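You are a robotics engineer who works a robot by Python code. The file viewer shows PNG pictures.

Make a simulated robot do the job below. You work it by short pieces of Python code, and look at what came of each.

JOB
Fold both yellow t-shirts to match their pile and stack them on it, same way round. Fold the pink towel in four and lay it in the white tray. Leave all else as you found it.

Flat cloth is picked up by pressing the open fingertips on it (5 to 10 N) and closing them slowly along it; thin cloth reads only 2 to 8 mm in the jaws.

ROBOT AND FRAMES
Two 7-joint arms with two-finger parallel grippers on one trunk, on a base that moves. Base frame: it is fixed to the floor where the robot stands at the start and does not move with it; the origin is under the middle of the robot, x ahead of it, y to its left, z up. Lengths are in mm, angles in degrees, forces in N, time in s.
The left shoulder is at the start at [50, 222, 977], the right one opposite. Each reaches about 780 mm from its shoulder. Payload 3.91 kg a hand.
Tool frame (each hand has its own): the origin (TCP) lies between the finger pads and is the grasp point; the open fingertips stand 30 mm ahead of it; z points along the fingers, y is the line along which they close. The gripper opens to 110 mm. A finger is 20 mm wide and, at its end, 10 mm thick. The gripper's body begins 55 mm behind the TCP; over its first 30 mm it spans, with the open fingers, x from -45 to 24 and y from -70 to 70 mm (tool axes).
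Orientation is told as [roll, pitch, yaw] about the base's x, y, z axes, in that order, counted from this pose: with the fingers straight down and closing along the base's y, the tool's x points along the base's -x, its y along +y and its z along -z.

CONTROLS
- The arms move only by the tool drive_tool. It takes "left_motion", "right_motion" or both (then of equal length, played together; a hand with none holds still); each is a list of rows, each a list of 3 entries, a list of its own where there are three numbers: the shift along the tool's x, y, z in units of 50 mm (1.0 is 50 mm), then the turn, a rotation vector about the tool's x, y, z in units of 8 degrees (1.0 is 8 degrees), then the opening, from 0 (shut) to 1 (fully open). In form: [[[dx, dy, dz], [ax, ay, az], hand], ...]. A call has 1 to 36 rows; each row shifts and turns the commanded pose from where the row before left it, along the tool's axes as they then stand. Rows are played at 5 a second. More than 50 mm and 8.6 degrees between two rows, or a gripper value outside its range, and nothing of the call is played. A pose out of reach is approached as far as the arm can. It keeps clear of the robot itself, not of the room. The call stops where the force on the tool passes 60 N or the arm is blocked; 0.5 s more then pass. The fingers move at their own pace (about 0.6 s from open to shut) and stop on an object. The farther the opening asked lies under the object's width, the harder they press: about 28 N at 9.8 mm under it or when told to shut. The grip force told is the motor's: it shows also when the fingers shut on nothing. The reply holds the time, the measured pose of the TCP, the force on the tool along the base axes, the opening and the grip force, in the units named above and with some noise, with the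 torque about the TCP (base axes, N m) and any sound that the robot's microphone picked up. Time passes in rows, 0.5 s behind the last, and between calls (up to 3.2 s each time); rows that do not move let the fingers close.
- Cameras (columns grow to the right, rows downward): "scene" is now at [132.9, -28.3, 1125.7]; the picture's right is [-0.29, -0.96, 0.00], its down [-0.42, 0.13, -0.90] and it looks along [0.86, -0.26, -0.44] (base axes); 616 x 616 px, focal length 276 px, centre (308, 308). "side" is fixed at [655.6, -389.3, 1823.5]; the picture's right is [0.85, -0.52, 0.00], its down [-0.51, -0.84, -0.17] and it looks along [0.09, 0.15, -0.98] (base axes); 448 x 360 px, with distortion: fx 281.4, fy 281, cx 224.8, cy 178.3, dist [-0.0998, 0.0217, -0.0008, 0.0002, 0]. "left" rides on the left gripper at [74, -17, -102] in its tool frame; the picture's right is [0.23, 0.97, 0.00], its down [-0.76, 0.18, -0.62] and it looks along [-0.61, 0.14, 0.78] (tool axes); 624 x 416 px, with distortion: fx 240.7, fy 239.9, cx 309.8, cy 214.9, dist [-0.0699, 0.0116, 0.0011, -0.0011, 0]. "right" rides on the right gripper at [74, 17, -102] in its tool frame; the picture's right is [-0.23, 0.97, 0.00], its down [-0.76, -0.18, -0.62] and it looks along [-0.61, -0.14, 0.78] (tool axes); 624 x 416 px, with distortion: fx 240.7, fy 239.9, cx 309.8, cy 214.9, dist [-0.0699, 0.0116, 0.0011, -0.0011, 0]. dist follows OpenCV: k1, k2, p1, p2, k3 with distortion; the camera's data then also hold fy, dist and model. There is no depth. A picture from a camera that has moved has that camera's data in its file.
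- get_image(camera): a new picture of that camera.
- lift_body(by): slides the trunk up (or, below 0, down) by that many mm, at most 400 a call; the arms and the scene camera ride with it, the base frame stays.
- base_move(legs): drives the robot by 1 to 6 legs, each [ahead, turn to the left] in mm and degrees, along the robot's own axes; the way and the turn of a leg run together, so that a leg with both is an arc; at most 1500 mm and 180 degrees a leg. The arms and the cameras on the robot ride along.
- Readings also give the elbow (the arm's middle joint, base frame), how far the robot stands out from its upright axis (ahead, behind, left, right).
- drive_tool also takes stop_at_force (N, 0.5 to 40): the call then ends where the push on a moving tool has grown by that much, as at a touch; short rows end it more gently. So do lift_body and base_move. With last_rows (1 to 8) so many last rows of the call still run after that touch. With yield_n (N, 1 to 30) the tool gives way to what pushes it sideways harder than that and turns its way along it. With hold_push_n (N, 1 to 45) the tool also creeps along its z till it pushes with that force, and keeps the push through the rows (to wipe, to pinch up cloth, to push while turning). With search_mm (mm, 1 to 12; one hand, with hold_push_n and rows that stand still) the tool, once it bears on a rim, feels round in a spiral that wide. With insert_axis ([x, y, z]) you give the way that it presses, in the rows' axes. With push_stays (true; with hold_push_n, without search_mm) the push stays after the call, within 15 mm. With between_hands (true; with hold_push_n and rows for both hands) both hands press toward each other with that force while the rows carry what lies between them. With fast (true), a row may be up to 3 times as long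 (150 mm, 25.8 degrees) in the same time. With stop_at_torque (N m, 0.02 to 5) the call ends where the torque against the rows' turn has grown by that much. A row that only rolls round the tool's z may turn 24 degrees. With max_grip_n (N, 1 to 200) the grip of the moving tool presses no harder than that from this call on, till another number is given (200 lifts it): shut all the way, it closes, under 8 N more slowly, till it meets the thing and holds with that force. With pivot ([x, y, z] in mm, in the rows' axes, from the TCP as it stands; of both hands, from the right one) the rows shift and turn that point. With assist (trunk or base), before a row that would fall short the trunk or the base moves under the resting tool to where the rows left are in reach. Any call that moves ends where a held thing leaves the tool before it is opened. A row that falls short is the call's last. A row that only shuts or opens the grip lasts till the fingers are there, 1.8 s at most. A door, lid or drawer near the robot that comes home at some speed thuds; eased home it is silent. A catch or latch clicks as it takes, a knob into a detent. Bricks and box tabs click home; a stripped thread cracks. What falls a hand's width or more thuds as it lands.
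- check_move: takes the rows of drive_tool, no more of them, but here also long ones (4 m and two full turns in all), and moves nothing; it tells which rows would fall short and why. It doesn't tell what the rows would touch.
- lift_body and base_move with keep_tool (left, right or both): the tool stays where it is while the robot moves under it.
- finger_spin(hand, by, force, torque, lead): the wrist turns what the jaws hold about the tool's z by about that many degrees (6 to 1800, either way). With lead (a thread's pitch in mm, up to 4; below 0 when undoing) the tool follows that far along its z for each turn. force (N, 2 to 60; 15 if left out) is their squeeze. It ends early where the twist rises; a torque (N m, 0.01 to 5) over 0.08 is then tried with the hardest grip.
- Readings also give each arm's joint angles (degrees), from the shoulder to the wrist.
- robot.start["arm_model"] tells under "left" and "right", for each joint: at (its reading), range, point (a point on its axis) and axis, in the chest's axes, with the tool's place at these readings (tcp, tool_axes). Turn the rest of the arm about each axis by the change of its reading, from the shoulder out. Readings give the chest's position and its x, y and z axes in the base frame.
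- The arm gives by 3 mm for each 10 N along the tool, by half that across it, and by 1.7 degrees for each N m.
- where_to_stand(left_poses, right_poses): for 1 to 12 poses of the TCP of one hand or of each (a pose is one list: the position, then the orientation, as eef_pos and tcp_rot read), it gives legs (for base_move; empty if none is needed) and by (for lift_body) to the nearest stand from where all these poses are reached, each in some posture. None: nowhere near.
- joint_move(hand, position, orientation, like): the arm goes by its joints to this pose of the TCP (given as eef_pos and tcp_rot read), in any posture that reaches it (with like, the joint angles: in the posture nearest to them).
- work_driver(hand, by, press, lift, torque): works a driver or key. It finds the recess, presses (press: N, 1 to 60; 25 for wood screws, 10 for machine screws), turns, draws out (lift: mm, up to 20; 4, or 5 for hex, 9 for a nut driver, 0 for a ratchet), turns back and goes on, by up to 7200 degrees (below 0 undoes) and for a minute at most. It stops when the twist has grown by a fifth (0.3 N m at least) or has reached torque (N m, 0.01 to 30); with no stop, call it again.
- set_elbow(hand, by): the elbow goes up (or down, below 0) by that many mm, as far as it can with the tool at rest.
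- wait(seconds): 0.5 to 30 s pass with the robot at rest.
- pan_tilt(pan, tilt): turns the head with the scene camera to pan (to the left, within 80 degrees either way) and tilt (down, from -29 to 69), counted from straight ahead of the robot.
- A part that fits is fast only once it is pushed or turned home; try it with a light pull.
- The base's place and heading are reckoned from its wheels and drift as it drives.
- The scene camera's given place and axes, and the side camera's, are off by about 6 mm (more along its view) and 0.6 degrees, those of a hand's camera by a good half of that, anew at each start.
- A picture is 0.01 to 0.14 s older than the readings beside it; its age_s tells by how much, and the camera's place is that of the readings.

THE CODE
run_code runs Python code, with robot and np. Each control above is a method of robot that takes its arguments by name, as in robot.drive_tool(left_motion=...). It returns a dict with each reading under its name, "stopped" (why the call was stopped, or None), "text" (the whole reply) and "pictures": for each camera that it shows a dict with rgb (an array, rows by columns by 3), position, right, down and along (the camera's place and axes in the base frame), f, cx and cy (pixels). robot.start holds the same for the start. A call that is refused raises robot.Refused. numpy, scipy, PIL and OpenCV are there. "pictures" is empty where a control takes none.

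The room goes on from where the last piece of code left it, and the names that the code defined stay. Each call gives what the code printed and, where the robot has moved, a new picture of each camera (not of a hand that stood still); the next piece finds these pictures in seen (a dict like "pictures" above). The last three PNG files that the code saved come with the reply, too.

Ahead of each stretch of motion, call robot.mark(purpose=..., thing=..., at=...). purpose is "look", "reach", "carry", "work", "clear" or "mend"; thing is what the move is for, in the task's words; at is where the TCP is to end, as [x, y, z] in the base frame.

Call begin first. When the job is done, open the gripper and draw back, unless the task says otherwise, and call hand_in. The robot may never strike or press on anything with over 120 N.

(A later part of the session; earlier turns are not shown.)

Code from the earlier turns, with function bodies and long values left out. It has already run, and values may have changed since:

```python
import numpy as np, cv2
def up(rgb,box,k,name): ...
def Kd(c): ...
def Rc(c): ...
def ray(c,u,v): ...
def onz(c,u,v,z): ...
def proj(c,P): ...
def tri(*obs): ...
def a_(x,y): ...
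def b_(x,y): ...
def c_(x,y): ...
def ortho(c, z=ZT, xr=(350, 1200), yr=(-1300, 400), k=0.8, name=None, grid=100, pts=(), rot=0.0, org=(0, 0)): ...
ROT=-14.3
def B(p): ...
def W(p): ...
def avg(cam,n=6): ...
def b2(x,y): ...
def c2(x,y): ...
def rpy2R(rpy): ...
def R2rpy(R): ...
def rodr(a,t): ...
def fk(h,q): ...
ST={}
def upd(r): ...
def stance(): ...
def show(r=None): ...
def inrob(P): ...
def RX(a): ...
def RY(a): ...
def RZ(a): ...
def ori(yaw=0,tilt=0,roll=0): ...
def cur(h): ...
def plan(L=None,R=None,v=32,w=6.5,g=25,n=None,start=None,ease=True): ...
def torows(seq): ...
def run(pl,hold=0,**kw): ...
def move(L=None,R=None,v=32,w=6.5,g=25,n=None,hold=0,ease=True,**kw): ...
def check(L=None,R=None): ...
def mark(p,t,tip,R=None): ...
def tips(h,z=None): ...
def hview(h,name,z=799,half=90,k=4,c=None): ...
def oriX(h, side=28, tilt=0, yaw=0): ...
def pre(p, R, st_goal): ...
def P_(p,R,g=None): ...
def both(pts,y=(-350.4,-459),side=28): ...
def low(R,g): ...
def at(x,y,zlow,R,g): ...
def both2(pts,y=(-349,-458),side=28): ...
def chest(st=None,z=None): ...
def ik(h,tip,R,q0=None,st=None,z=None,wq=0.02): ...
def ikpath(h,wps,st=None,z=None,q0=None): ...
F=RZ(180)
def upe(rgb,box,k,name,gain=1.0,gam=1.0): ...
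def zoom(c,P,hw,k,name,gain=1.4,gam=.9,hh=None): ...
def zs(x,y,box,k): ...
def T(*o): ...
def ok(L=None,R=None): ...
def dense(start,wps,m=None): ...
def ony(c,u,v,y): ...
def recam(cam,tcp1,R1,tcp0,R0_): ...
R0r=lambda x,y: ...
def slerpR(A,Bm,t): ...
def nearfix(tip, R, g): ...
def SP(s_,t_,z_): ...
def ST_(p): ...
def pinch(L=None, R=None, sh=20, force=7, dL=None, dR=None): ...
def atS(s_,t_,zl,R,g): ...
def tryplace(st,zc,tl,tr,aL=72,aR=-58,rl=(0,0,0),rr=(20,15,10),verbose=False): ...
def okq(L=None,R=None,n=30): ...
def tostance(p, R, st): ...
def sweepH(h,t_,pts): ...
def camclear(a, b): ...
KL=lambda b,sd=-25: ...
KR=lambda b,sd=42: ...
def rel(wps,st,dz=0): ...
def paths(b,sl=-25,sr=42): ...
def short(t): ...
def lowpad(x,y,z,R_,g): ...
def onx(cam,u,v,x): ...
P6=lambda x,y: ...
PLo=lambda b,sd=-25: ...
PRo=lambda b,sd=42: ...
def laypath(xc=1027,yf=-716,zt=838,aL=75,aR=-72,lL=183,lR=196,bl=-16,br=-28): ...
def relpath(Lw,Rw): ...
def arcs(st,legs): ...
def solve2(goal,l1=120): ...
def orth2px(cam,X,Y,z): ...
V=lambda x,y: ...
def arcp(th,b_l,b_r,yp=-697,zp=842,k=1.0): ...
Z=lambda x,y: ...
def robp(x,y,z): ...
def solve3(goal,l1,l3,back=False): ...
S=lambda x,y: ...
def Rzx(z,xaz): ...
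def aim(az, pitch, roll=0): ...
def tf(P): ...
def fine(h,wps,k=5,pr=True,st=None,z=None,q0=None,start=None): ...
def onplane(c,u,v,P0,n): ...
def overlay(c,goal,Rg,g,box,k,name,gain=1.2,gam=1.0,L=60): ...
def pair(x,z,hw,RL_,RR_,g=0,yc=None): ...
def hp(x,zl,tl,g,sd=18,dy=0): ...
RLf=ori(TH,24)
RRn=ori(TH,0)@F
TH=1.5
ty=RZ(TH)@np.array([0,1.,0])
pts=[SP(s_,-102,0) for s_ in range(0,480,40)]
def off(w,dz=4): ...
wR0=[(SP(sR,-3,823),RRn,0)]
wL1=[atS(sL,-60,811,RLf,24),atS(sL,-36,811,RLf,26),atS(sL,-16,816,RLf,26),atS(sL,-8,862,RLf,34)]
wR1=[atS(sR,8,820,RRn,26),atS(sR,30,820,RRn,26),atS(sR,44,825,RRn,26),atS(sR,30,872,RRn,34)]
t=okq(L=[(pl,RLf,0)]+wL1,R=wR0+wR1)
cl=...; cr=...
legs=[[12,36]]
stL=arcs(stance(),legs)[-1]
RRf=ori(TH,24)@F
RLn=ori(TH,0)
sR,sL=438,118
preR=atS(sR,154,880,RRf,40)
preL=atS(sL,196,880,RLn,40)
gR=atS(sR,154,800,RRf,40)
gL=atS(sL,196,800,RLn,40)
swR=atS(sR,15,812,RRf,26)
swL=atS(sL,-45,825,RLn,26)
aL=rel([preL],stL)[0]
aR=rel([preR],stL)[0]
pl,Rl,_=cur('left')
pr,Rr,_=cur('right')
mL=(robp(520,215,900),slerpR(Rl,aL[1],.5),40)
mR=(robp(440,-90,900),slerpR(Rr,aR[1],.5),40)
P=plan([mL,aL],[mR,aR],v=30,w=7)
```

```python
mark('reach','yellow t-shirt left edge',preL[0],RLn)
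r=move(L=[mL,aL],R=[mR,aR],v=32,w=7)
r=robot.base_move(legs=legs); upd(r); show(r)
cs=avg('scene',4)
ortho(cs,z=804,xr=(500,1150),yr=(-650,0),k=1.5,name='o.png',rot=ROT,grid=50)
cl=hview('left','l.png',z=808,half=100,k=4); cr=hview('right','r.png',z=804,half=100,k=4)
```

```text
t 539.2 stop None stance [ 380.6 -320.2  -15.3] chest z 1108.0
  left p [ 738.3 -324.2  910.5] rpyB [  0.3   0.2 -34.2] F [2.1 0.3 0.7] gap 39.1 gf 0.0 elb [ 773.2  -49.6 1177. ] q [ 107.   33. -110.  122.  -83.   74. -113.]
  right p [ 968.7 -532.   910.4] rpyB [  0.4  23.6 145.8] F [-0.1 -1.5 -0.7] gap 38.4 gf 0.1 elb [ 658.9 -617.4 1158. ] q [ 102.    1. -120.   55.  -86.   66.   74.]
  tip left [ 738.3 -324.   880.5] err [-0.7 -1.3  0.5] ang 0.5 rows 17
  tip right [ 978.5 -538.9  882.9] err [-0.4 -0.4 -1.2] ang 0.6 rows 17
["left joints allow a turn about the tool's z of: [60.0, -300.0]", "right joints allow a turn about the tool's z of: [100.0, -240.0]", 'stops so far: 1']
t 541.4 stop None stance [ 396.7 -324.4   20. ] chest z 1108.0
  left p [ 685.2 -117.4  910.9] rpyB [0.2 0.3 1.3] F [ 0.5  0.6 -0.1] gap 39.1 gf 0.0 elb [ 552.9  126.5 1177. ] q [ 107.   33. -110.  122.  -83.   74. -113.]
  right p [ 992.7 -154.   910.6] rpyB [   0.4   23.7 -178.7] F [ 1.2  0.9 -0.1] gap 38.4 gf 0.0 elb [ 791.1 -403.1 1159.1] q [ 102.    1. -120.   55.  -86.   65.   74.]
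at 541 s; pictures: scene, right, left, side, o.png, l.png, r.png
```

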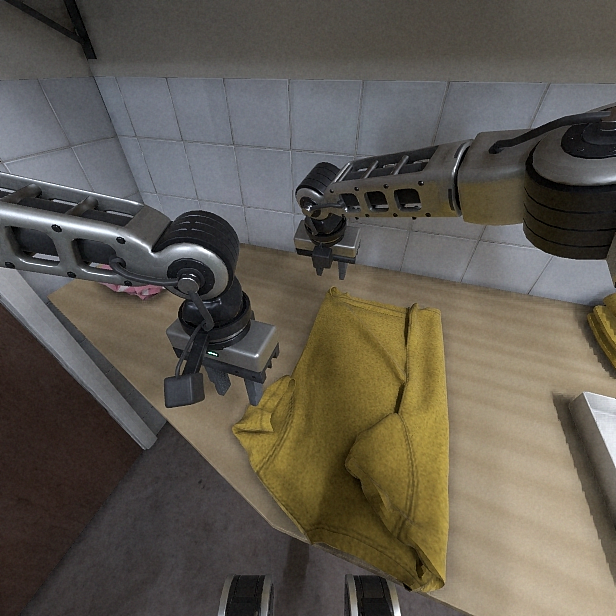

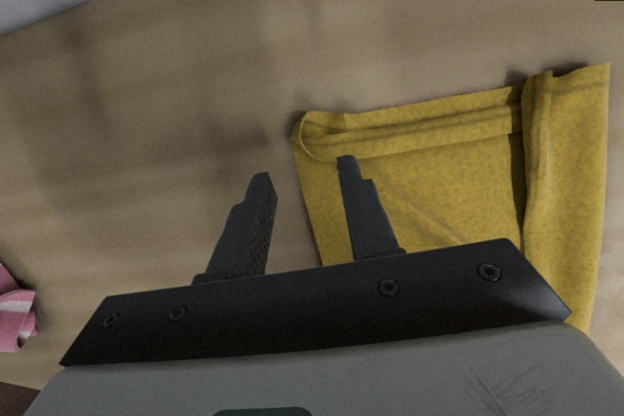

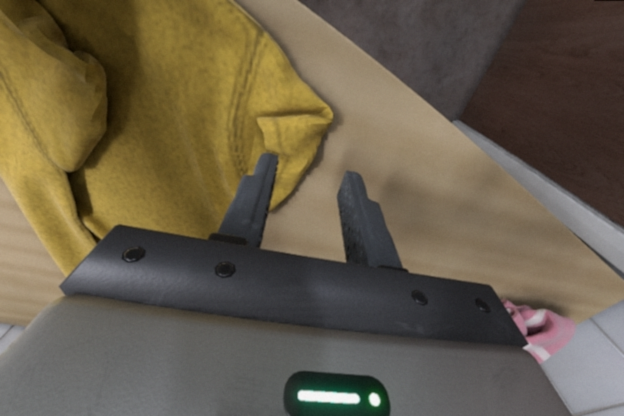

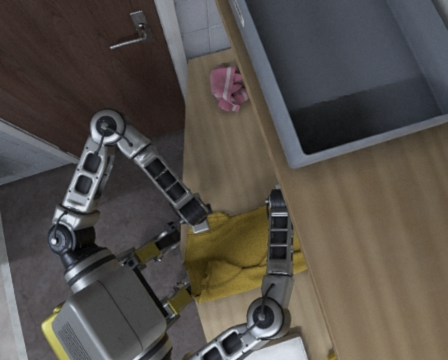

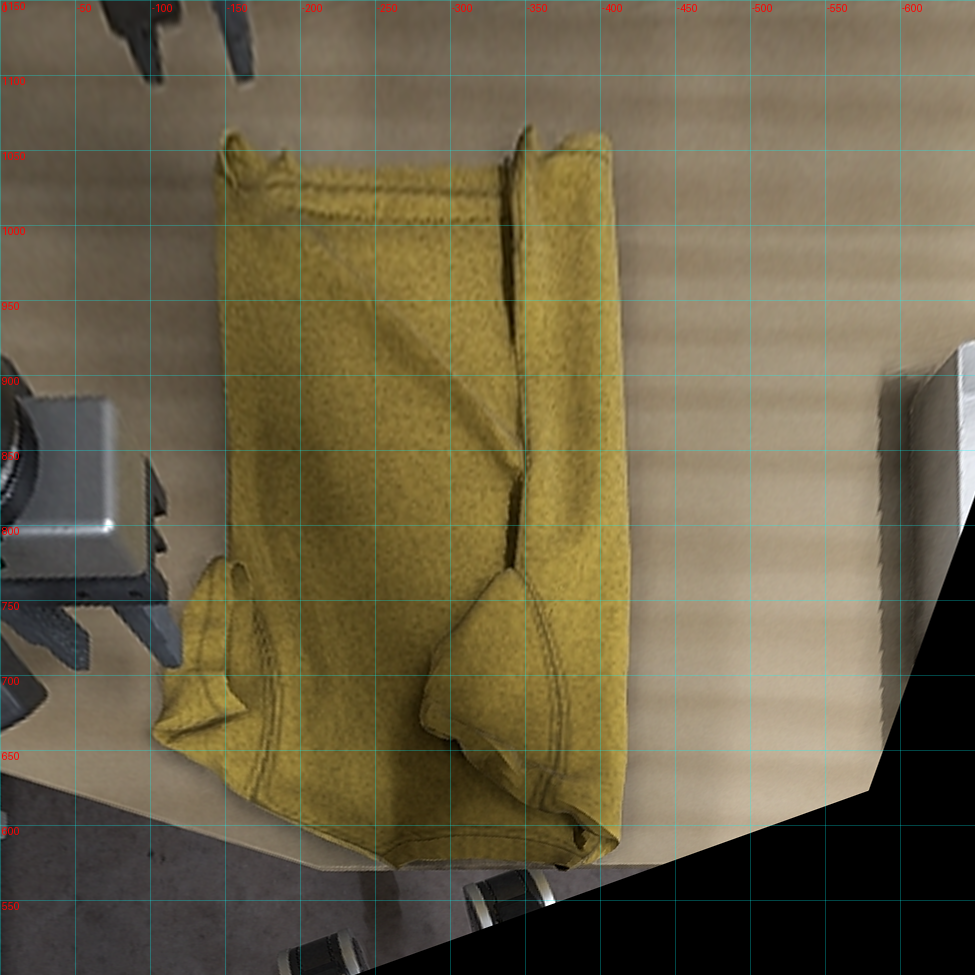

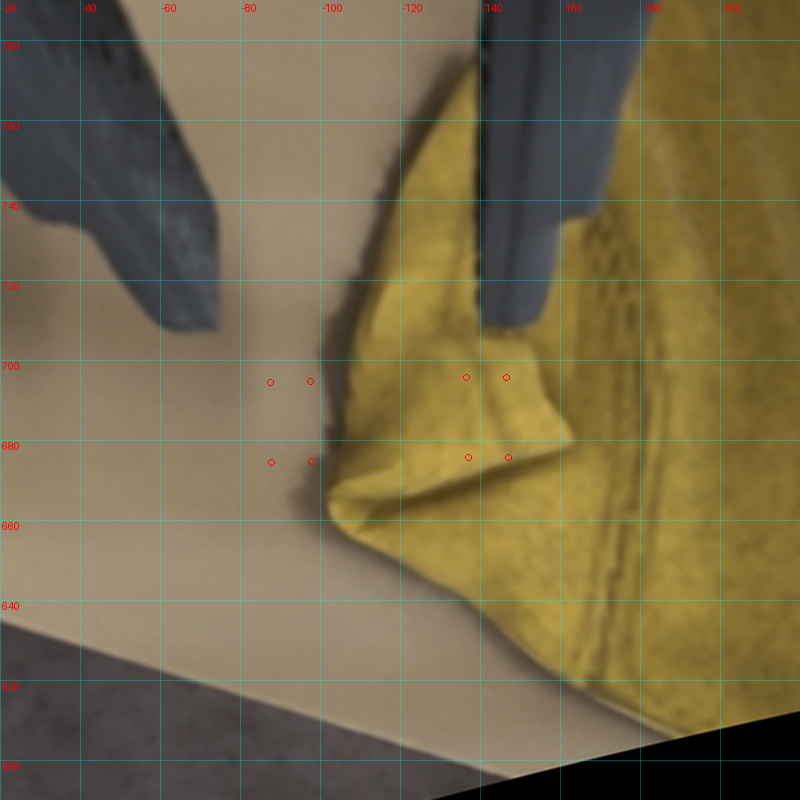

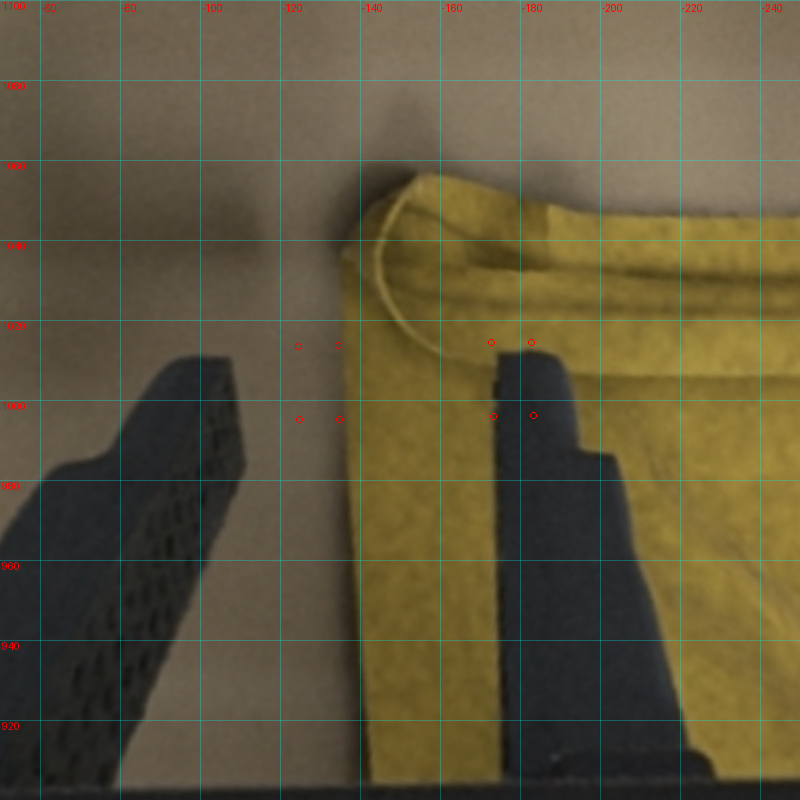

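```python
O=np.array([571.,-320.]); TH=1.5
r=pinch(L=(692,-120,801,RLn,40),R=(1012,-152,800,RRf,40),sh=18,dL=-ty,dR=-ty)
sl,tl=ST_(cur('left')[0]); sr,tr=ST_(cur('right')[0]); print(sl,tl,sr,tr)
if ST['left_finger_gap']>2.2 and ST['right_finger_gap']>2.2:
    wR=[(SP(sr,t_,z_),RRf,0) for t_,z_ in ((tr-10,831),(107,847),(85,840),(75,824))]
    wL=[(SP(sl,t_,z_),RLn,0) for t_,z_ in ((tl-22,856),(102,884),(45,868),(8,838))]
    t=okq(L=wL,R=wR); print(short(t))
    mark('work','yellow t-shirt left side',wL[-1][0],RLn)
    r=move(L=wL,R=wR,v=18)
cl=avg('left',3); cr=avg('right',3); cs=avg('scene',3)
pts=[SP(s_,104,0) for s_ in range(0,480,40)]
ortho(cr,z=807,xr=(880,1100),yr=(-460,-100),k=3,name='r.png',rot=ROT,grid=20,pts=pts)
ortho(cl,z=808,xr=(550,800),yr=(-460,-100),k=3,name='l.png',rot=ROT,grid=20,pts=pts)
```

```text
t 543.1 stop None stance [ 396.7 -324.3   20. ] chest z 1108.1
  left p [ 692.1 -120.1  835.4] rpyB [-0.1 -0.3  1.3] F [0.5 1.5 3.4] gap 39.1 gf 0.0 elb [ 571.1  119.8 1134. ] q [  97.   30. -115.  118.  -95.   68. -111.]
  right p [ 999.8 -151.9  835.9] rpyB [   0.2   24.2 -178.3] F [-0.8 -1.1  2.2] gap 38.4 gf 0.1 elb [ 789.6 -389.  1110. ] q [  92.   -2. -123.   48.  -90.   59.   74.]
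  tip left [ 692.3 -120.1  805.4] err [ 0.3 -0.1  0.4] ang 0.4 rows 6
  tip right [1012.1 -151.6  808.5] err [0.1 0.4 0.5] ang 0.3 rows 6
["left joints allow a turn about the tool's z of: [60.0, -280.0]", "right joints allow a turn about the tool's z of: [100.0, -240.0]", 'stops so far: 1']
t 544.5 stop None stance [ 396.7 -324.3   20. ] chest z 1108.0
  left p [ 692.1 -120.2  834.8] rpyB [-0.1  0.2  1.8] F [0.4 2.  7.3] gap 39.0 gf 0.1 elb [ 572.3  119.1 1133. ] q [  97.   30. -115.  118.  -94.   68. -111.]
  right p [ 999.8 -152.3  833.7] rpyB [  -0.1   24.2 -178.4] F [-0.7 -1.4  7.3] gap 38.4 gf 0.3 elb [ 789.8 -390.  1109. ] q [  92.   -2. -123.   48.  -90.   58.   74.]
  tip left [ 692.  -120.2  804.8] err [ 0.  -0.2  3.8] ang 0.4 rows 6
  tip right [1012.1 -151.9  806.3] err [0.1 0.1 2.3] ang 0.3 rows 6
['left_mean force: [0.96, 1.85, 8.57]', 'right_mean force: [-0.96, -1.16, 7.45]', "left joints allow a turn about the tool's z of: [60.0, -280.0]", "right joints allow a turn about the tool's z of: [90.0, -240.0]", 'stops so far: 1']
t 547.0 stop None stance [ 396.7 -324.3   20. ] chest z 1108.0
  left p [ 692.6 -136.7  835. ] rpyB [-0.   0.1  2. ] F [1.3 4.1 7.2] gap 7.0 gf 3.6 elb [ 583.5  107.5 1132. ] q [  97.   27. -114.  117.  -94.   69. -108.]
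  right p [1000.1 -168.4  833.6] rpyB [  -0.4   24.2 -178.7] F [-1.8  2.3  6. ] gap 3.4 gf 27.5 elb [ 797.2 -406.7 1116. ] q [  94.    2. -124.   54.  -91.   57.   77.]
  tip left [ 692.6 -136.7  805. ] err [0.1 1.6 0.2] ang 0.2 rows 11
  tip right [1012.4 -167.9  806.2] err [-0.2  2.  -0.1] ang 0.3 rows 11
['left_mean force: [2.13, 3.6, 7.44]', 'right_mean force: [-0.91, 2.65, 6.33]', "left joints allow a turn about the tool's z of: [60.0, -280.0]", "right joints allow a turn about the tool's z of: [90.0, -240.0]", 'stops so far: 1']
126.32010050207619 180.0941079067857 445.2005582230514 140.48385850841302
every row is in reach
t 550.3 stop None stance [ 396.7 -324.3   20. ] chest z 1108.4
  left p [ 696.1 -309.9  865.6] rpyB [0.1 0.1 1. ] F [0.9 1.9 0.7] gap 3.2 gf 28.2 elb [ 658.7  -37.5 1142. ] q [  98.   -4. -106.  103.  -86.   72.  -93.]
  right p [1002.8 -235.9  847.7] rpyB [  -0.2   23.7 -178.6] F [ 0.4 -1.5  2.6] gap 3.4 gf 27.7 elb [ 811.8 -472.1 1146. ] q [ 100.   15. -125.   71.  -95.   56.   80.]
  tip left [ 696.1 -309.8  835.6] err [-1.  -1.1 -2.4] ang 0.5 rows 14
  tip right [1014.9 -235.5  820.2] err [ 0.8 -2.1 -3.8] ang 0.4 rows 14
["left joints allow a turn about the tool's z of: [80.0, -270.0]", "right joints allow a turn about the tool's z of: [90.0, -250.0]", 'stops so far: 1']
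at 551 s; pictures: scene, right, left, side, r.png, l.png
```

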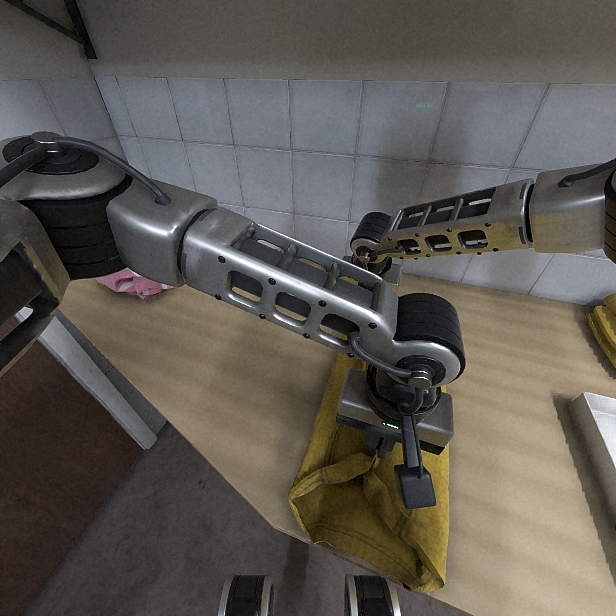

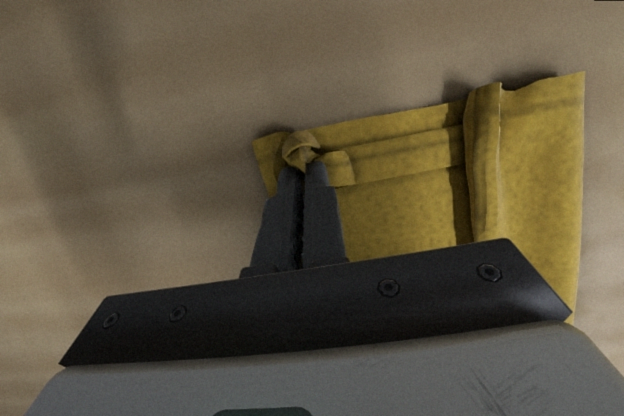

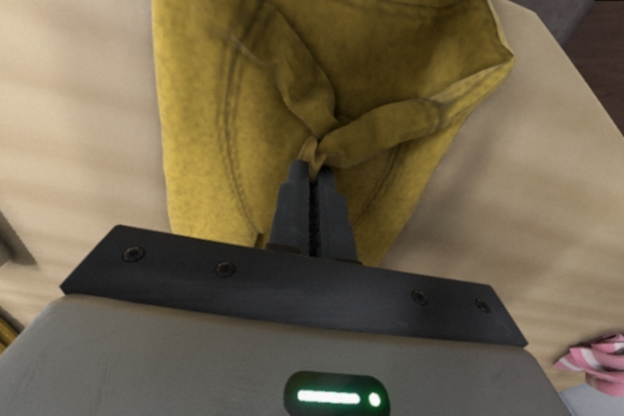

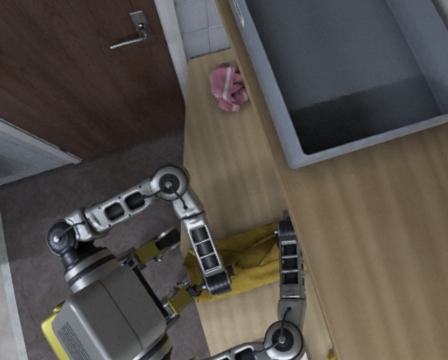

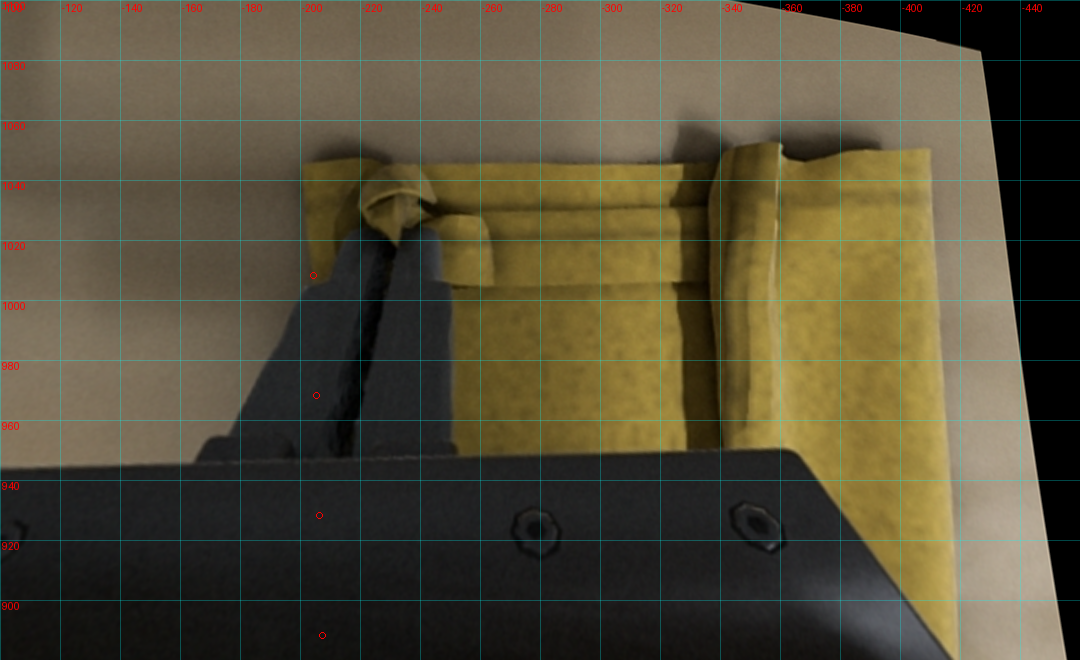

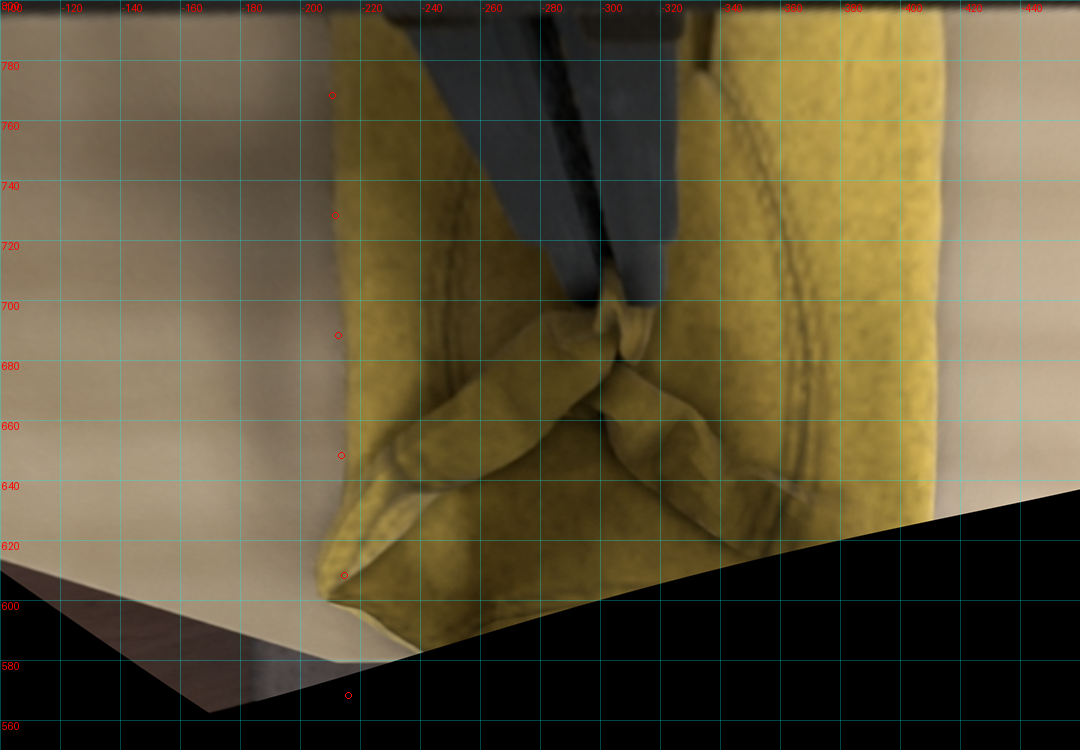

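```python
wR1=[atS(sr,62,811,RRf,24),atS(sr,38,810,RRf,26),atS(sr,18,815,RRf,26),atS(sr,10,865,RRf,36)]
wL1=[atS(sl,-2,829,RLn,26),atS(sl-6,-26,826,RLn,26),atS(sl-12,-46,829,RLn,26),atS(sl-6,-30,878,RLn,36)]
t=okq(L=wL1,R=wR1); print(short(t))
if t.startswith('every'):
    mark('clear','yellow t-shirt left side',wL1[-1][0],RLn)
    r=move(L=wL1,R=wR1,v=14,g=10)
    cl=avg('left',3); cr=avg('right',3)
    ortho(cr,z=807,xr=(880,1100),yr=(-460,-100),k=3,name='r.png',rot=ROT,grid=20,pts=pts)
    ortho(cl,z=808,xr=(550,800),yr=(-460,-100),k=3,name='l.png',rot=ROT,grid=20,pts=pts)
```

```text
every row is in reach
t 553.6 stop None stance [ 396.7 -324.3   20. ] chest z 1108.0
  left p [ 691.9 -346.9  908.1] rpyB [-0.2  0.   1.9] F [-0.1  1.2 -0.7] gap 35.3 gf 0.1 elb [ 660.5  -64.9 1157. ] q [100. -10. -99. 100. -81.  77. -90.]
  right p [1003.4 -297.8  896.4] rpyB [   0.3   24.  -178.3] F [ 1.7 -0.6 -0.8] gap 36.7 gf 0.0 elb [ 808.7 -541.  1174. ] q [ 106.   28. -123.   84.  -97.   60.   78.]
  tip left [ 691.9 -347.   878.1] err [-0.1 -0.2  0.1] ang 0.4 rows 11
  tip right [1015.6 -297.6  869. ] err [-0.1  0.8 -0.1] ang 0.3 rows 11
["left joints allow a turn about the tool's z of: [80.0, -270.0]", "right joints allow a turn about the tool's z of: [90.0, -250.0]", 'stops so far: 1']
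at 554 s; pictures: scene, right, left, side, r.png, l.png
```

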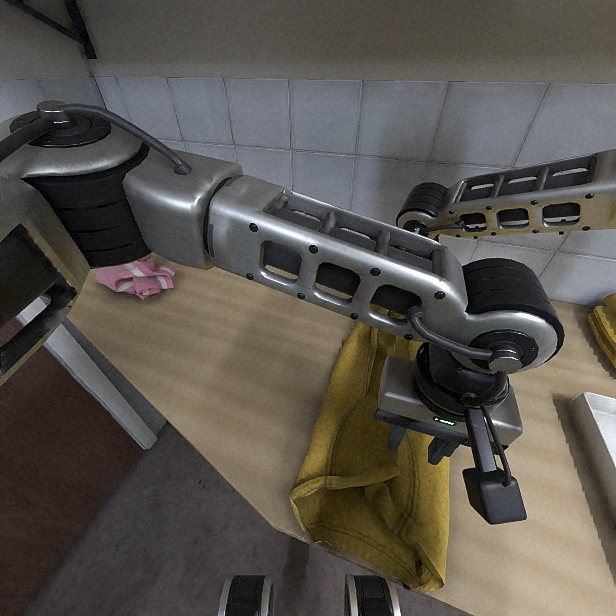

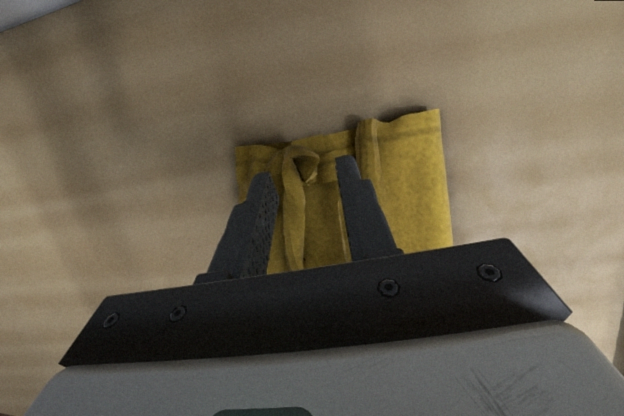

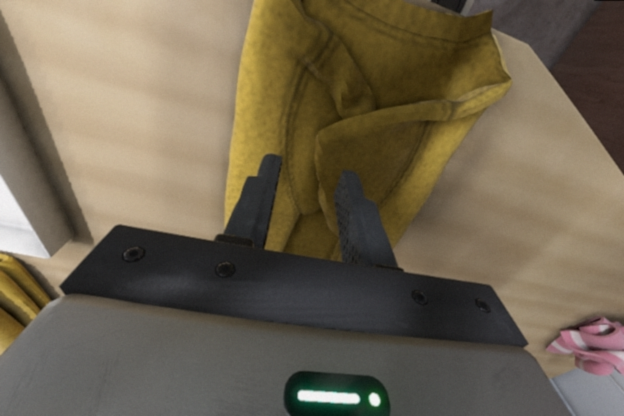

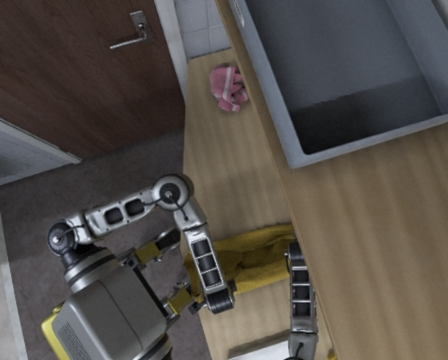

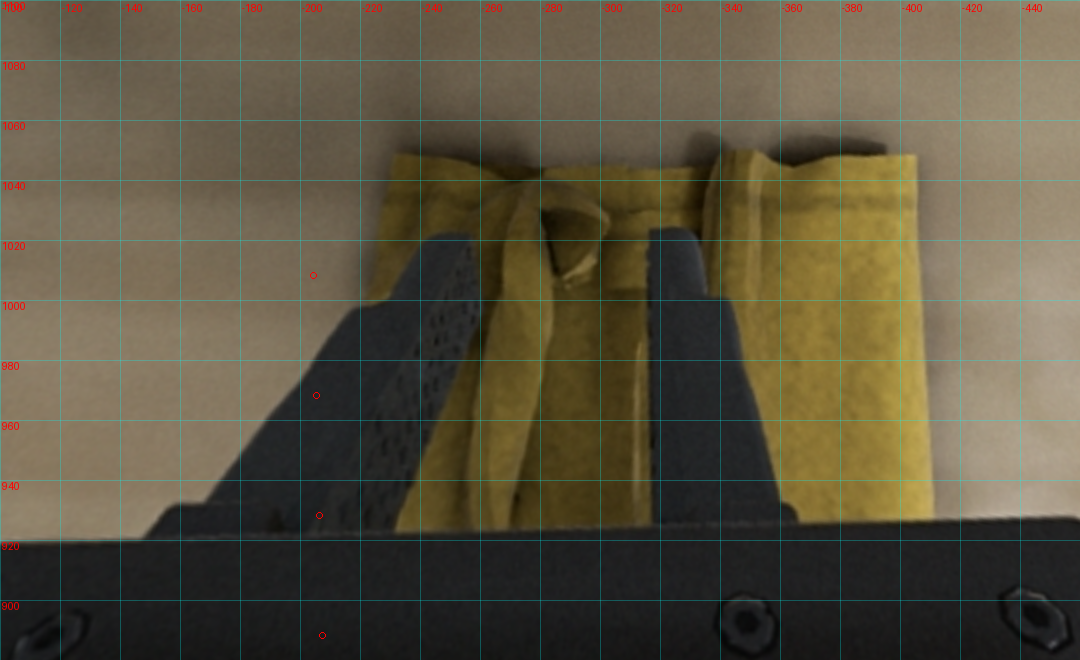

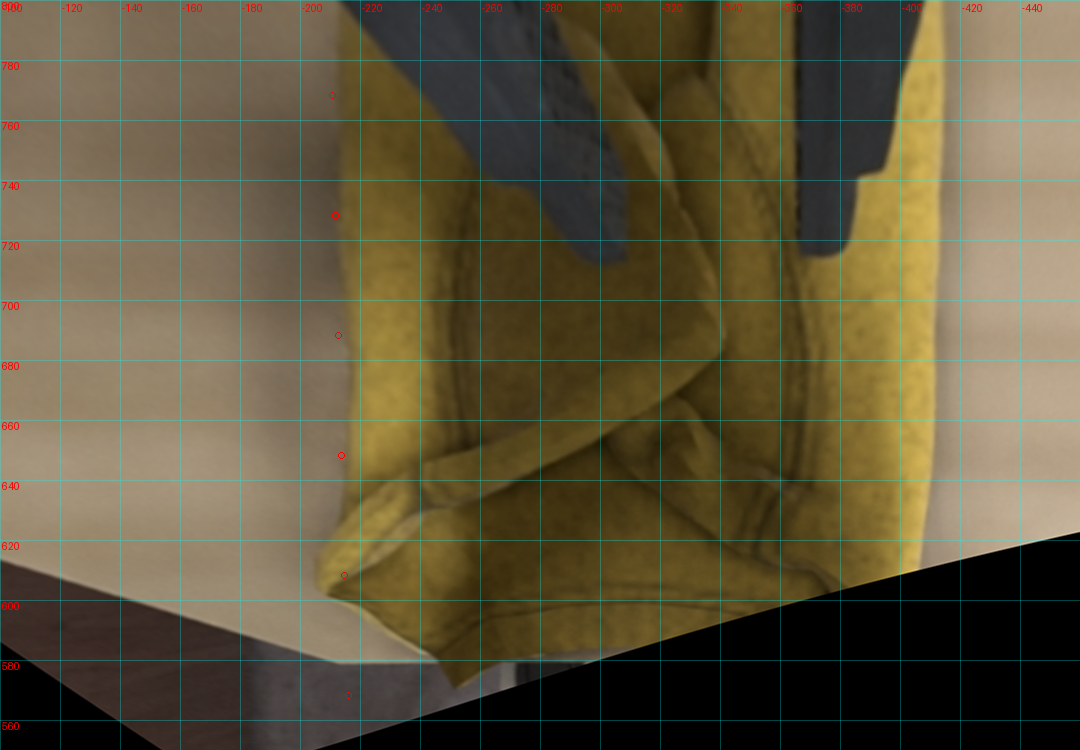

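```python
legs=[[24,-19]]; stH=arcs(stance(),legs)[-1]; print(stH)
HLh=oriX('left',25,4,1); HRh=oriX('right',25,4,1)
ycH=-318
preL=at(1020,ycH+58,870,HLh,36); preR=at(1020,ycH-58,870,HRh,36)
gL=at(1032,ycH+58,800,HLh,36); gR=at(1032,ycH-58,800,HRh,36)
print(camclear(gL,gR))
fine('left',[preL,gL],st=stH,start=preL[:2],k=3); fine('right',[preR,gR],st=stH,start=preR[:2],k=3)
aL=rel([preL],stH)[0]; aR=rel([preR],stH)[0]; print(aL[0],aR[0])
pl,Rl,_=cur('left'); pr,Rr,_=cur('right')
mL=(robp(440,110,895),slerpR(Rl,aL[1],.5),36); mR=(robp(600,-130,880),slerpR(Rr,aR[1],.6),36)
P=plan([mL,aL],[mR,aR],v=30,w=7)
print([float(camclear(a,b)) for a,b in zip(P['left'],P['right'])])
print(short(okq(L=[mL,aL]+rel([gL],stH),R=[mR,aR]+rel([gR],stH),n=36)))
```

```text
[ 420.2 -319.9    1. ]
43.9
[1020. -260.  876.] q [ 89.  17. -95.  52. -68.  68. -61.] err 0.0 0.0 elb [ 755.  -23. 1099.] wr [1004. -167. 1075.]
[1032. -260.  806.] q [ 81.  11. -95.  40. -68.  65. -69.] err 0.0 0.0 elb [ 757.  -52. 1060.] wr [1016. -167. 1005.]
[1020. -376.  876.] q [ 87.  20. -92.  54. -71.  70. -61.] err 0.0 0.0 elb [ 762. -619. 1093.] wr [1008. -469. 1075.]
[1032. -376.  806.] q [ 80.  15. -92.  43. -71.  66. -69.] err 0.0 0.0 elb [ 763. -592. 1057.] wr [1020. -469. 1005.]
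[944.3 -72.3 876.2] [ 982.1 -182.   876.2]
[253.0, 247.1, 237.1, 229.7, 225.2, 223.6, 224.9, 222.9, 221.2, 223.9, 227.4, 221.6, 212.2, 197.8, 182.1, 167.1, 153.8, 133.9, 103.9, 75.7, 52.3, 43.9]
every row is in reach
at 554 s; pictures: scene, side
```

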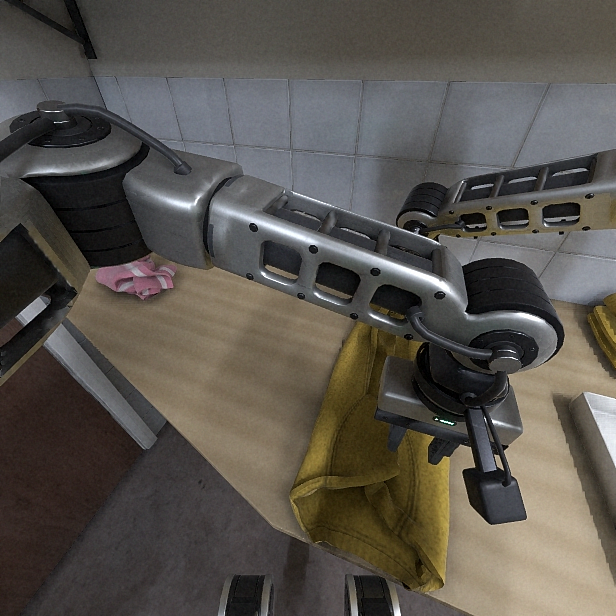

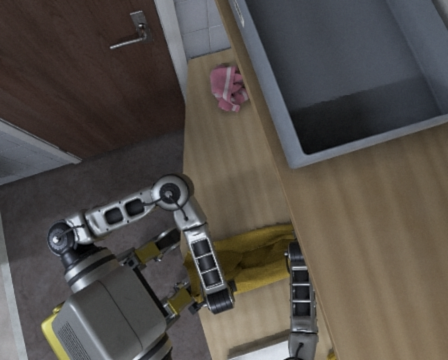

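```python
mark('reach','yellow t-shirt hem',preR[0],HRh)
r=move(L=[mL,aL],R=[mR,aR],v=32,w=7)
r=robot.base_move(legs=legs); upd(r); show(r)
cs=avg('scene',4)
ortho(cs,z=807,xr=(500,1150),yr=(-650,0),k=1.5,name='o.png',rot=ROT,grid=50)
cl=avg('left',3); cr=avg('right',3)
pts=list(tips('left'))+list(tips('right'))
ortho(cl,z=806,xr=(920,1100),yr=(-440,-180),k=4,name='l.png',rot=ROT,grid=20,pts=pts)
ortho(cr,z=806,xr=(920,1100),yr=(-440,-180),k=4,name='r.png',rot=ROT,grid=20,pts=pts)
```

```text
t 558.1 stop None stance [ 396.7 -324.3   20. ] chest z 1107.9
  left p [939.3 -62.5 904.1] rpyB [ -4.4  24.6 107.8] F [ 0.5  1.  -1.3] gap 35.3 gf 0.1 elb [ 619.6   63.  1110. ] q [  91.   16. -100.   52.  -64.   66.  -62.]
  right p [ 984.2 -194.6  903. ] rpyB [  4.3  25.1 -67.9] F [ 0.8 -1.8  0.3] gap 36.7 gf 0.1 elb [ 816.2 -493.7 1106. ] q [ 90.  20. -98.  54. -65.  67. -62.]
  tip left [945.2 -73.7 876.9] err [ 0.9 -1.4  0.7] ang 0.5 rows 20
  tip right [ 981.5 -182.   875.9] err [-0.6 -0.  -0.3] ang 0.3 rows 20
["left joints allow a turn about the tool's z of: [110.0, -250.0]", "right joints allow a turn about the tool's z of: [250.0, -110.0]", 'stops so far: 1']
t 559.7 stop None stance [ 419.2 -317.8    1.6] chest z 1107.9
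  left p [1017.2 -242.9  903.9] rpyB [-4.5 24.5 89.3] F [ 1.5  0.3 -0.6] gap 35.3 gf 0.1 elb [ 753.9  -22.5 1109. ] q [  91.   16. -100.   52.  -64.   66.  -62.]
  right p [1018.4 -382.3  903.2] rpyB [  4.4  25.  -86.9] F [-0.4 -1.6  0.1] gap 36.7 gf 0.0 elb [ 764.4 -614.2 1107. ] q [ 90.  20. -99.  54. -65.  67. -62.]
at 560 s; pictures: scene, right, left, side, o.png, l.png, r.png
```

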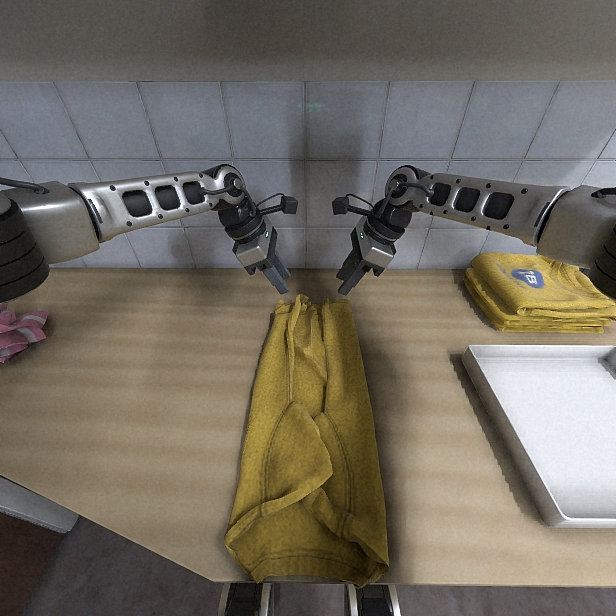

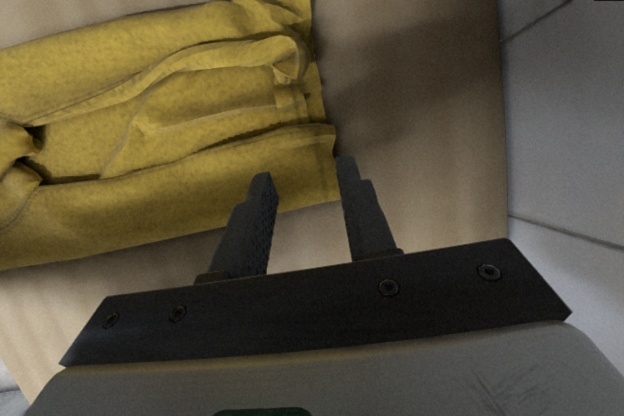

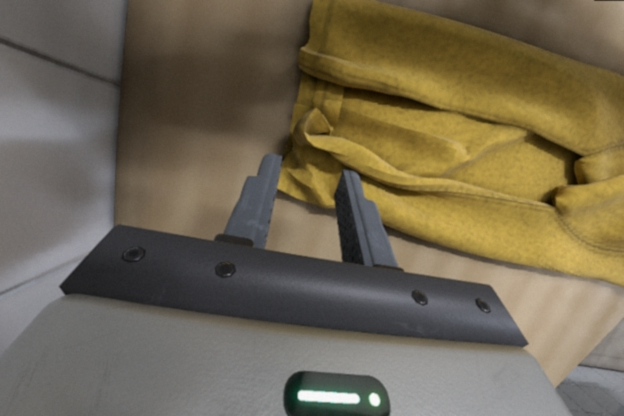

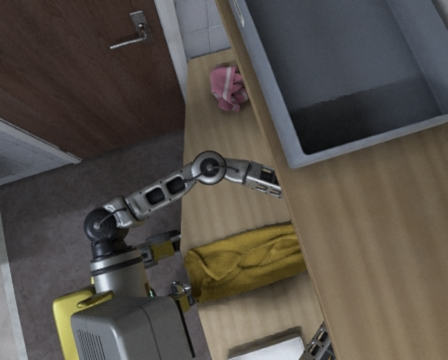

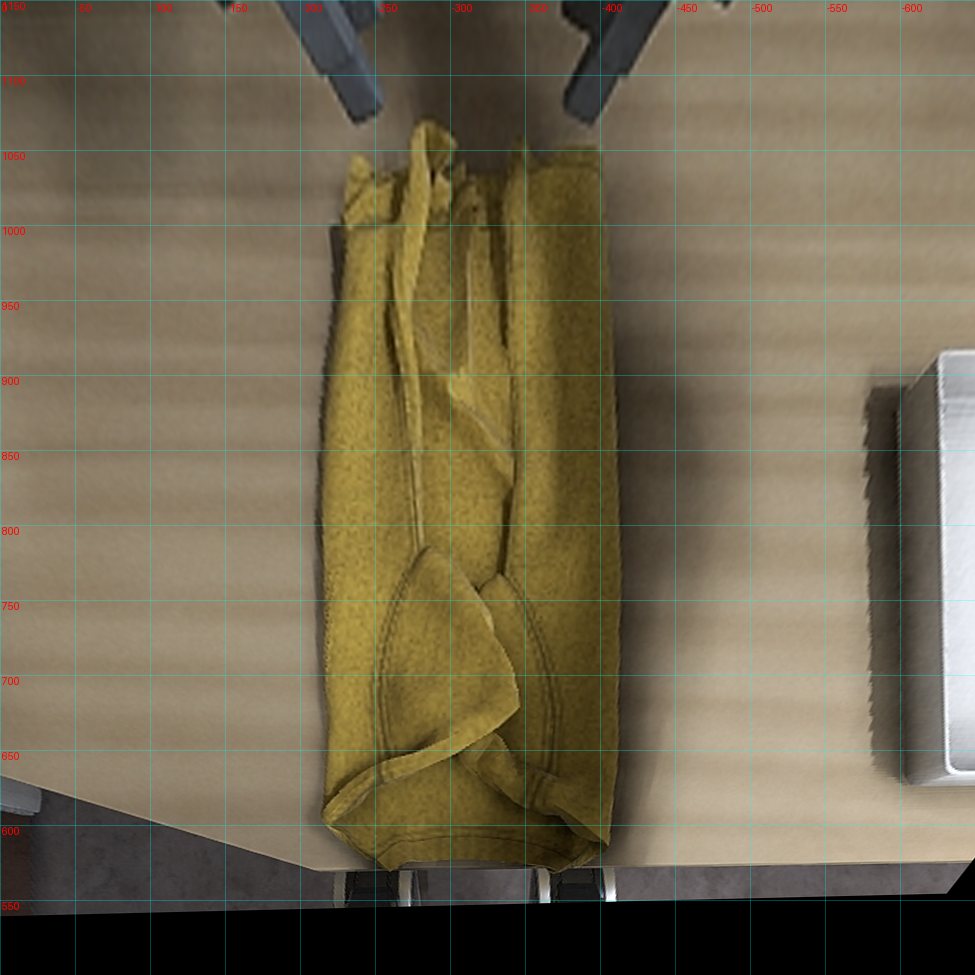

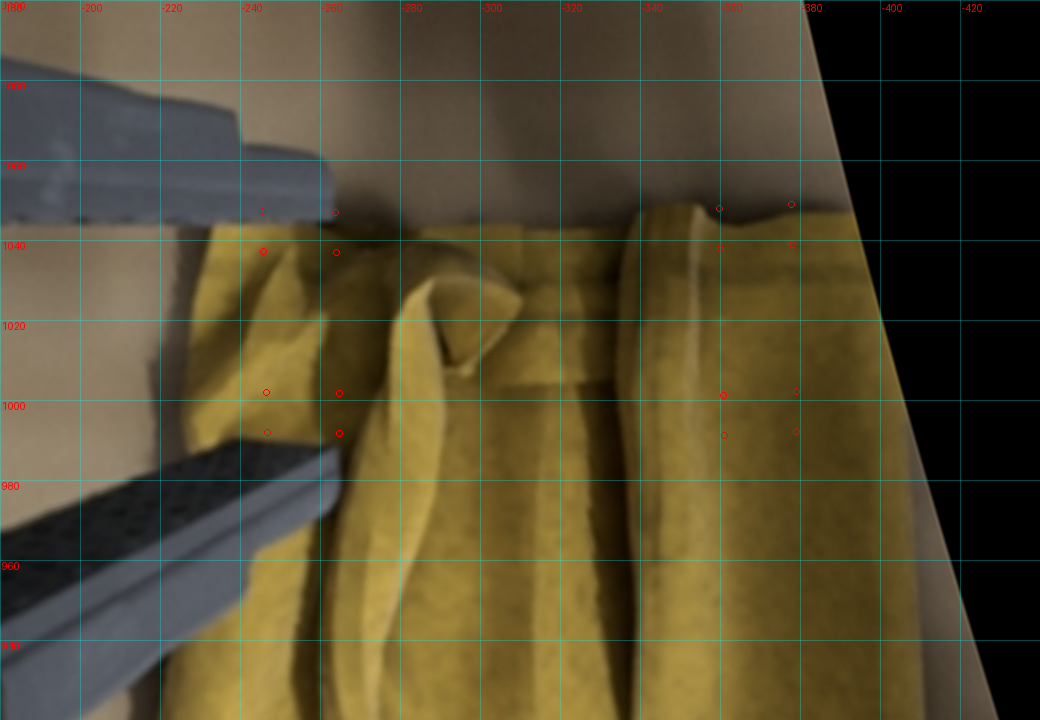

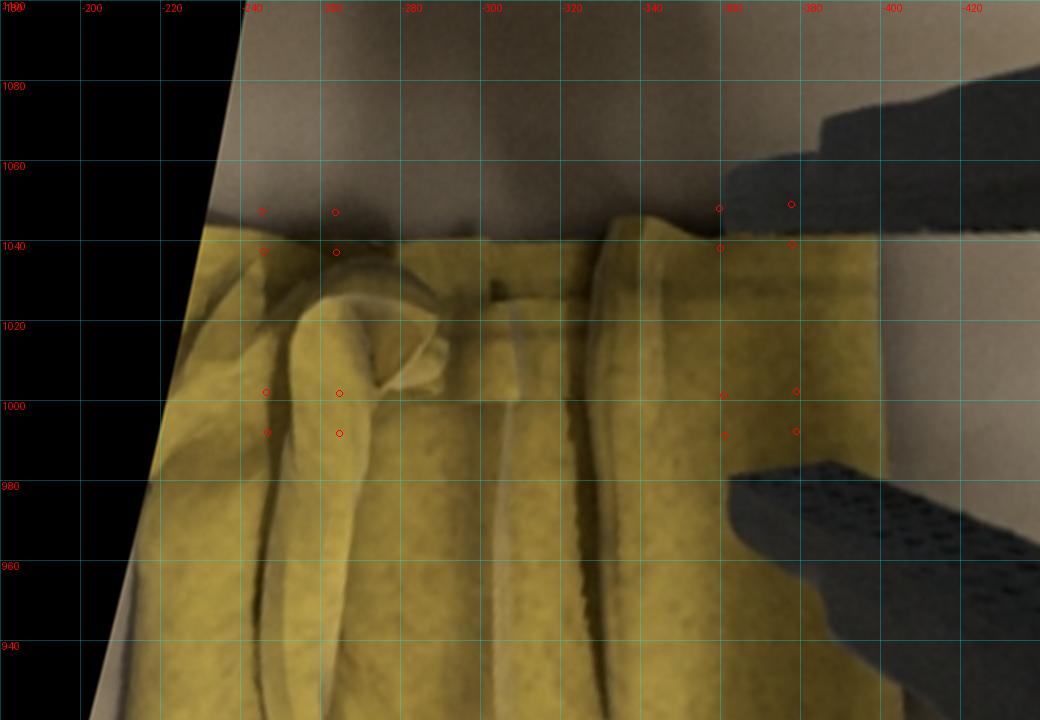

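```python
mark('reach','yellow t-shirt hem',[1032,-372,800],HRh)
t=okq(L=[at(1032,-254,799,HLh,36)],R=[at(1032,-372,799,HRh,36)]); print(t)
r=pinch(L=(1032,-254,800,HLh,36),R=(1032,-372,800,HRh,36),sh=16,dL=[-1,0,0],dR=[-1,0,0])
pl,_,_=cur('left'); pr,_,_=cur('right')
mark('work','yellow t-shirt hem',[620,-372,830],HRh)
TL=oriX('left',25,10,1); TR=oriX('right',25,10,1)
r=move(L=[(pl+[-14,0,32],HLh,0),(pl+[-55,0,78],TL,0)],R=[(pr+[-14,0,32],HRh,0),(pr+[-55,0,78],TR,0)],v=20)
cs=avg('scene',3); upe(cs['rgb'],(200,220,420,420),5,'s.png',1.4,.9)
```

```text
every row is in reach
t 561.2 stop None stance [ 419.3 -317.8    1.5] chest z 1108.0
  left p [1029.6 -241.9  837.6] rpyB [-4.5 25.1 89.2] F [0.9 0.5 0.8] gap 35.3 gf 0.1 elb [ 756.7  -49.6 1068. ] q [ 83.  11. -99.  40. -64.  64. -70.]
  right p [1030.5 -384.9  838.8] rpyB [  4.4  25.1 -86.9] F [ 1.5 -3.4  3.2] gap 36.7 gf 0.1 elb [ 766.5 -590.  1069. ] q [ 83.  15. -98.  44. -65.  64. -69.]
  tip left [1031.8 -254.6  810.5] err [-0.2 -0.6  0.3] ang 0.2 rows 5
  tip right [1032.1 -372.1  811.7] err [ 0.1 -0.1  1.5] ang 0.3 rows 5
["left joints allow a turn about the tool's z of: [100.0, -250.0]", "right joints allow a turn about the tool's z of: [250.0, -100.0]", 'stops so far: 1']
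t 562.6 stop None stance [ 419.3 -317.8    1.5] chest z 1107.9
  left p [1029.9 -242.3  835.3] rpyB [-4.3 24.9 89.3] F [1.2 0.9 6.7] gap 35.3 gf 0.1 elb [ 756.7  -53.8 1066. ] q [ 83.  10. -99.  38. -64.  64. -70.]
  right p [1030.  -385.3  838.2] rpyB [  4.4  25.  -87.4] F [ 2.9 -2.8  5.5] gap 36.5 gf 0.0 elb [ 766.7 -590.9 1068. ] q [ 83.  15. -98.  44. -65.  64. -69.]
  tip left [1032.  -255.   808.2] err [-0. -1.  2.] ang 0.2 rows 6
  tip right [1031.7 -372.6  811.1] err [-0.3 -0.6  4.9] ang 0.3 rows 6
['left_mean force: [0.87, 0.97, 7.44]', 'right_mean force: [1.46, -4.09, 7.93]', "left joints allow a turn about the tool's z of: [100.0, -250.0]", "right joints allow a turn about the tool's z of: [250.0, -100.0]", 'stops so far: 1']
t 565.0 stop None stance [ 419.3 -317.8    1.5] chest z 1108.0
  left p [1016.  -243.1  834. ] rpyB [-4.9 25.  88.8] F [3.6 0.3 8. ] gap 3.2 gf 5.3 elb [ 753.2  -31.9 1070. ] q [  83.   15. -100.   48.  -65.   61.  -66.]
  right p [1015.2 -385.1  837.1] rpyB [  5.1  25.2 -87.3] F [ 4.4 -2.8  6.7] gap 4.6 gf 6.7 elb [ 762.9 -612.5 1071. ] q [ 83.  19. -99.  53. -67.  60. -64.]
  tip left [1018.3 -255.8  806.9] err [ 2.4 -0.8 -1.3] ang 0.6 rows 11
  tip right [1017.2 -372.3  810.1] err [ 1.5  0.3 -1. ] ang 0.7 rows 11
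['left_mean force: [3.6, -0.61, 8.2]', 'right_mean force: [3.78, -3.3, 6.25]', "left joints allow a turn about the tool's z of: [100.0, -250.0]", "right joints allow a turn about the tool's z of: [250.0, -110.0]", 'stops so far: 1']
t 566.8 stop None stance [ 419.3 -317.8    1.5] chest z 1107.9
  left p [ 957.7 -243.6  907.3] rpyB [-10.3  24.3  86.7] F [ 1.2  0.9 -0.4] gap 3.2 gf 5.0 elb [ 729.9   39.5 1126. ] q [  95.   29. -103.   81.  -74.   55.  -45.]
  right p [ 957.5 -384.9  911.6] rpyB [ 10.   24.2 -84.7] F [ 1.2 -0.4 -1.5] gap 4.0 gf 4.8 elb [ 739.9 -676.2 1124. ] q [  94.   32. -102.   84.  -75.   57.  -45.]
  tip left [ 962.4 -256.   880.4] err [-0.9 -0.3 -4.5] ang 0.7 rows 6
  tip right [ 961.6 -372.4  884.7] err [-0.6 -0.1 -3.4] ang 1.0 rows 6
["left joints allow a turn about the tool's z of: [120.0, -240.0]", "right joints allow a turn about the tool's z of: [240.0, -120.0]", 'stops so far: 1']
at 567 s; pictures: scene, right, left, side, s.png
```

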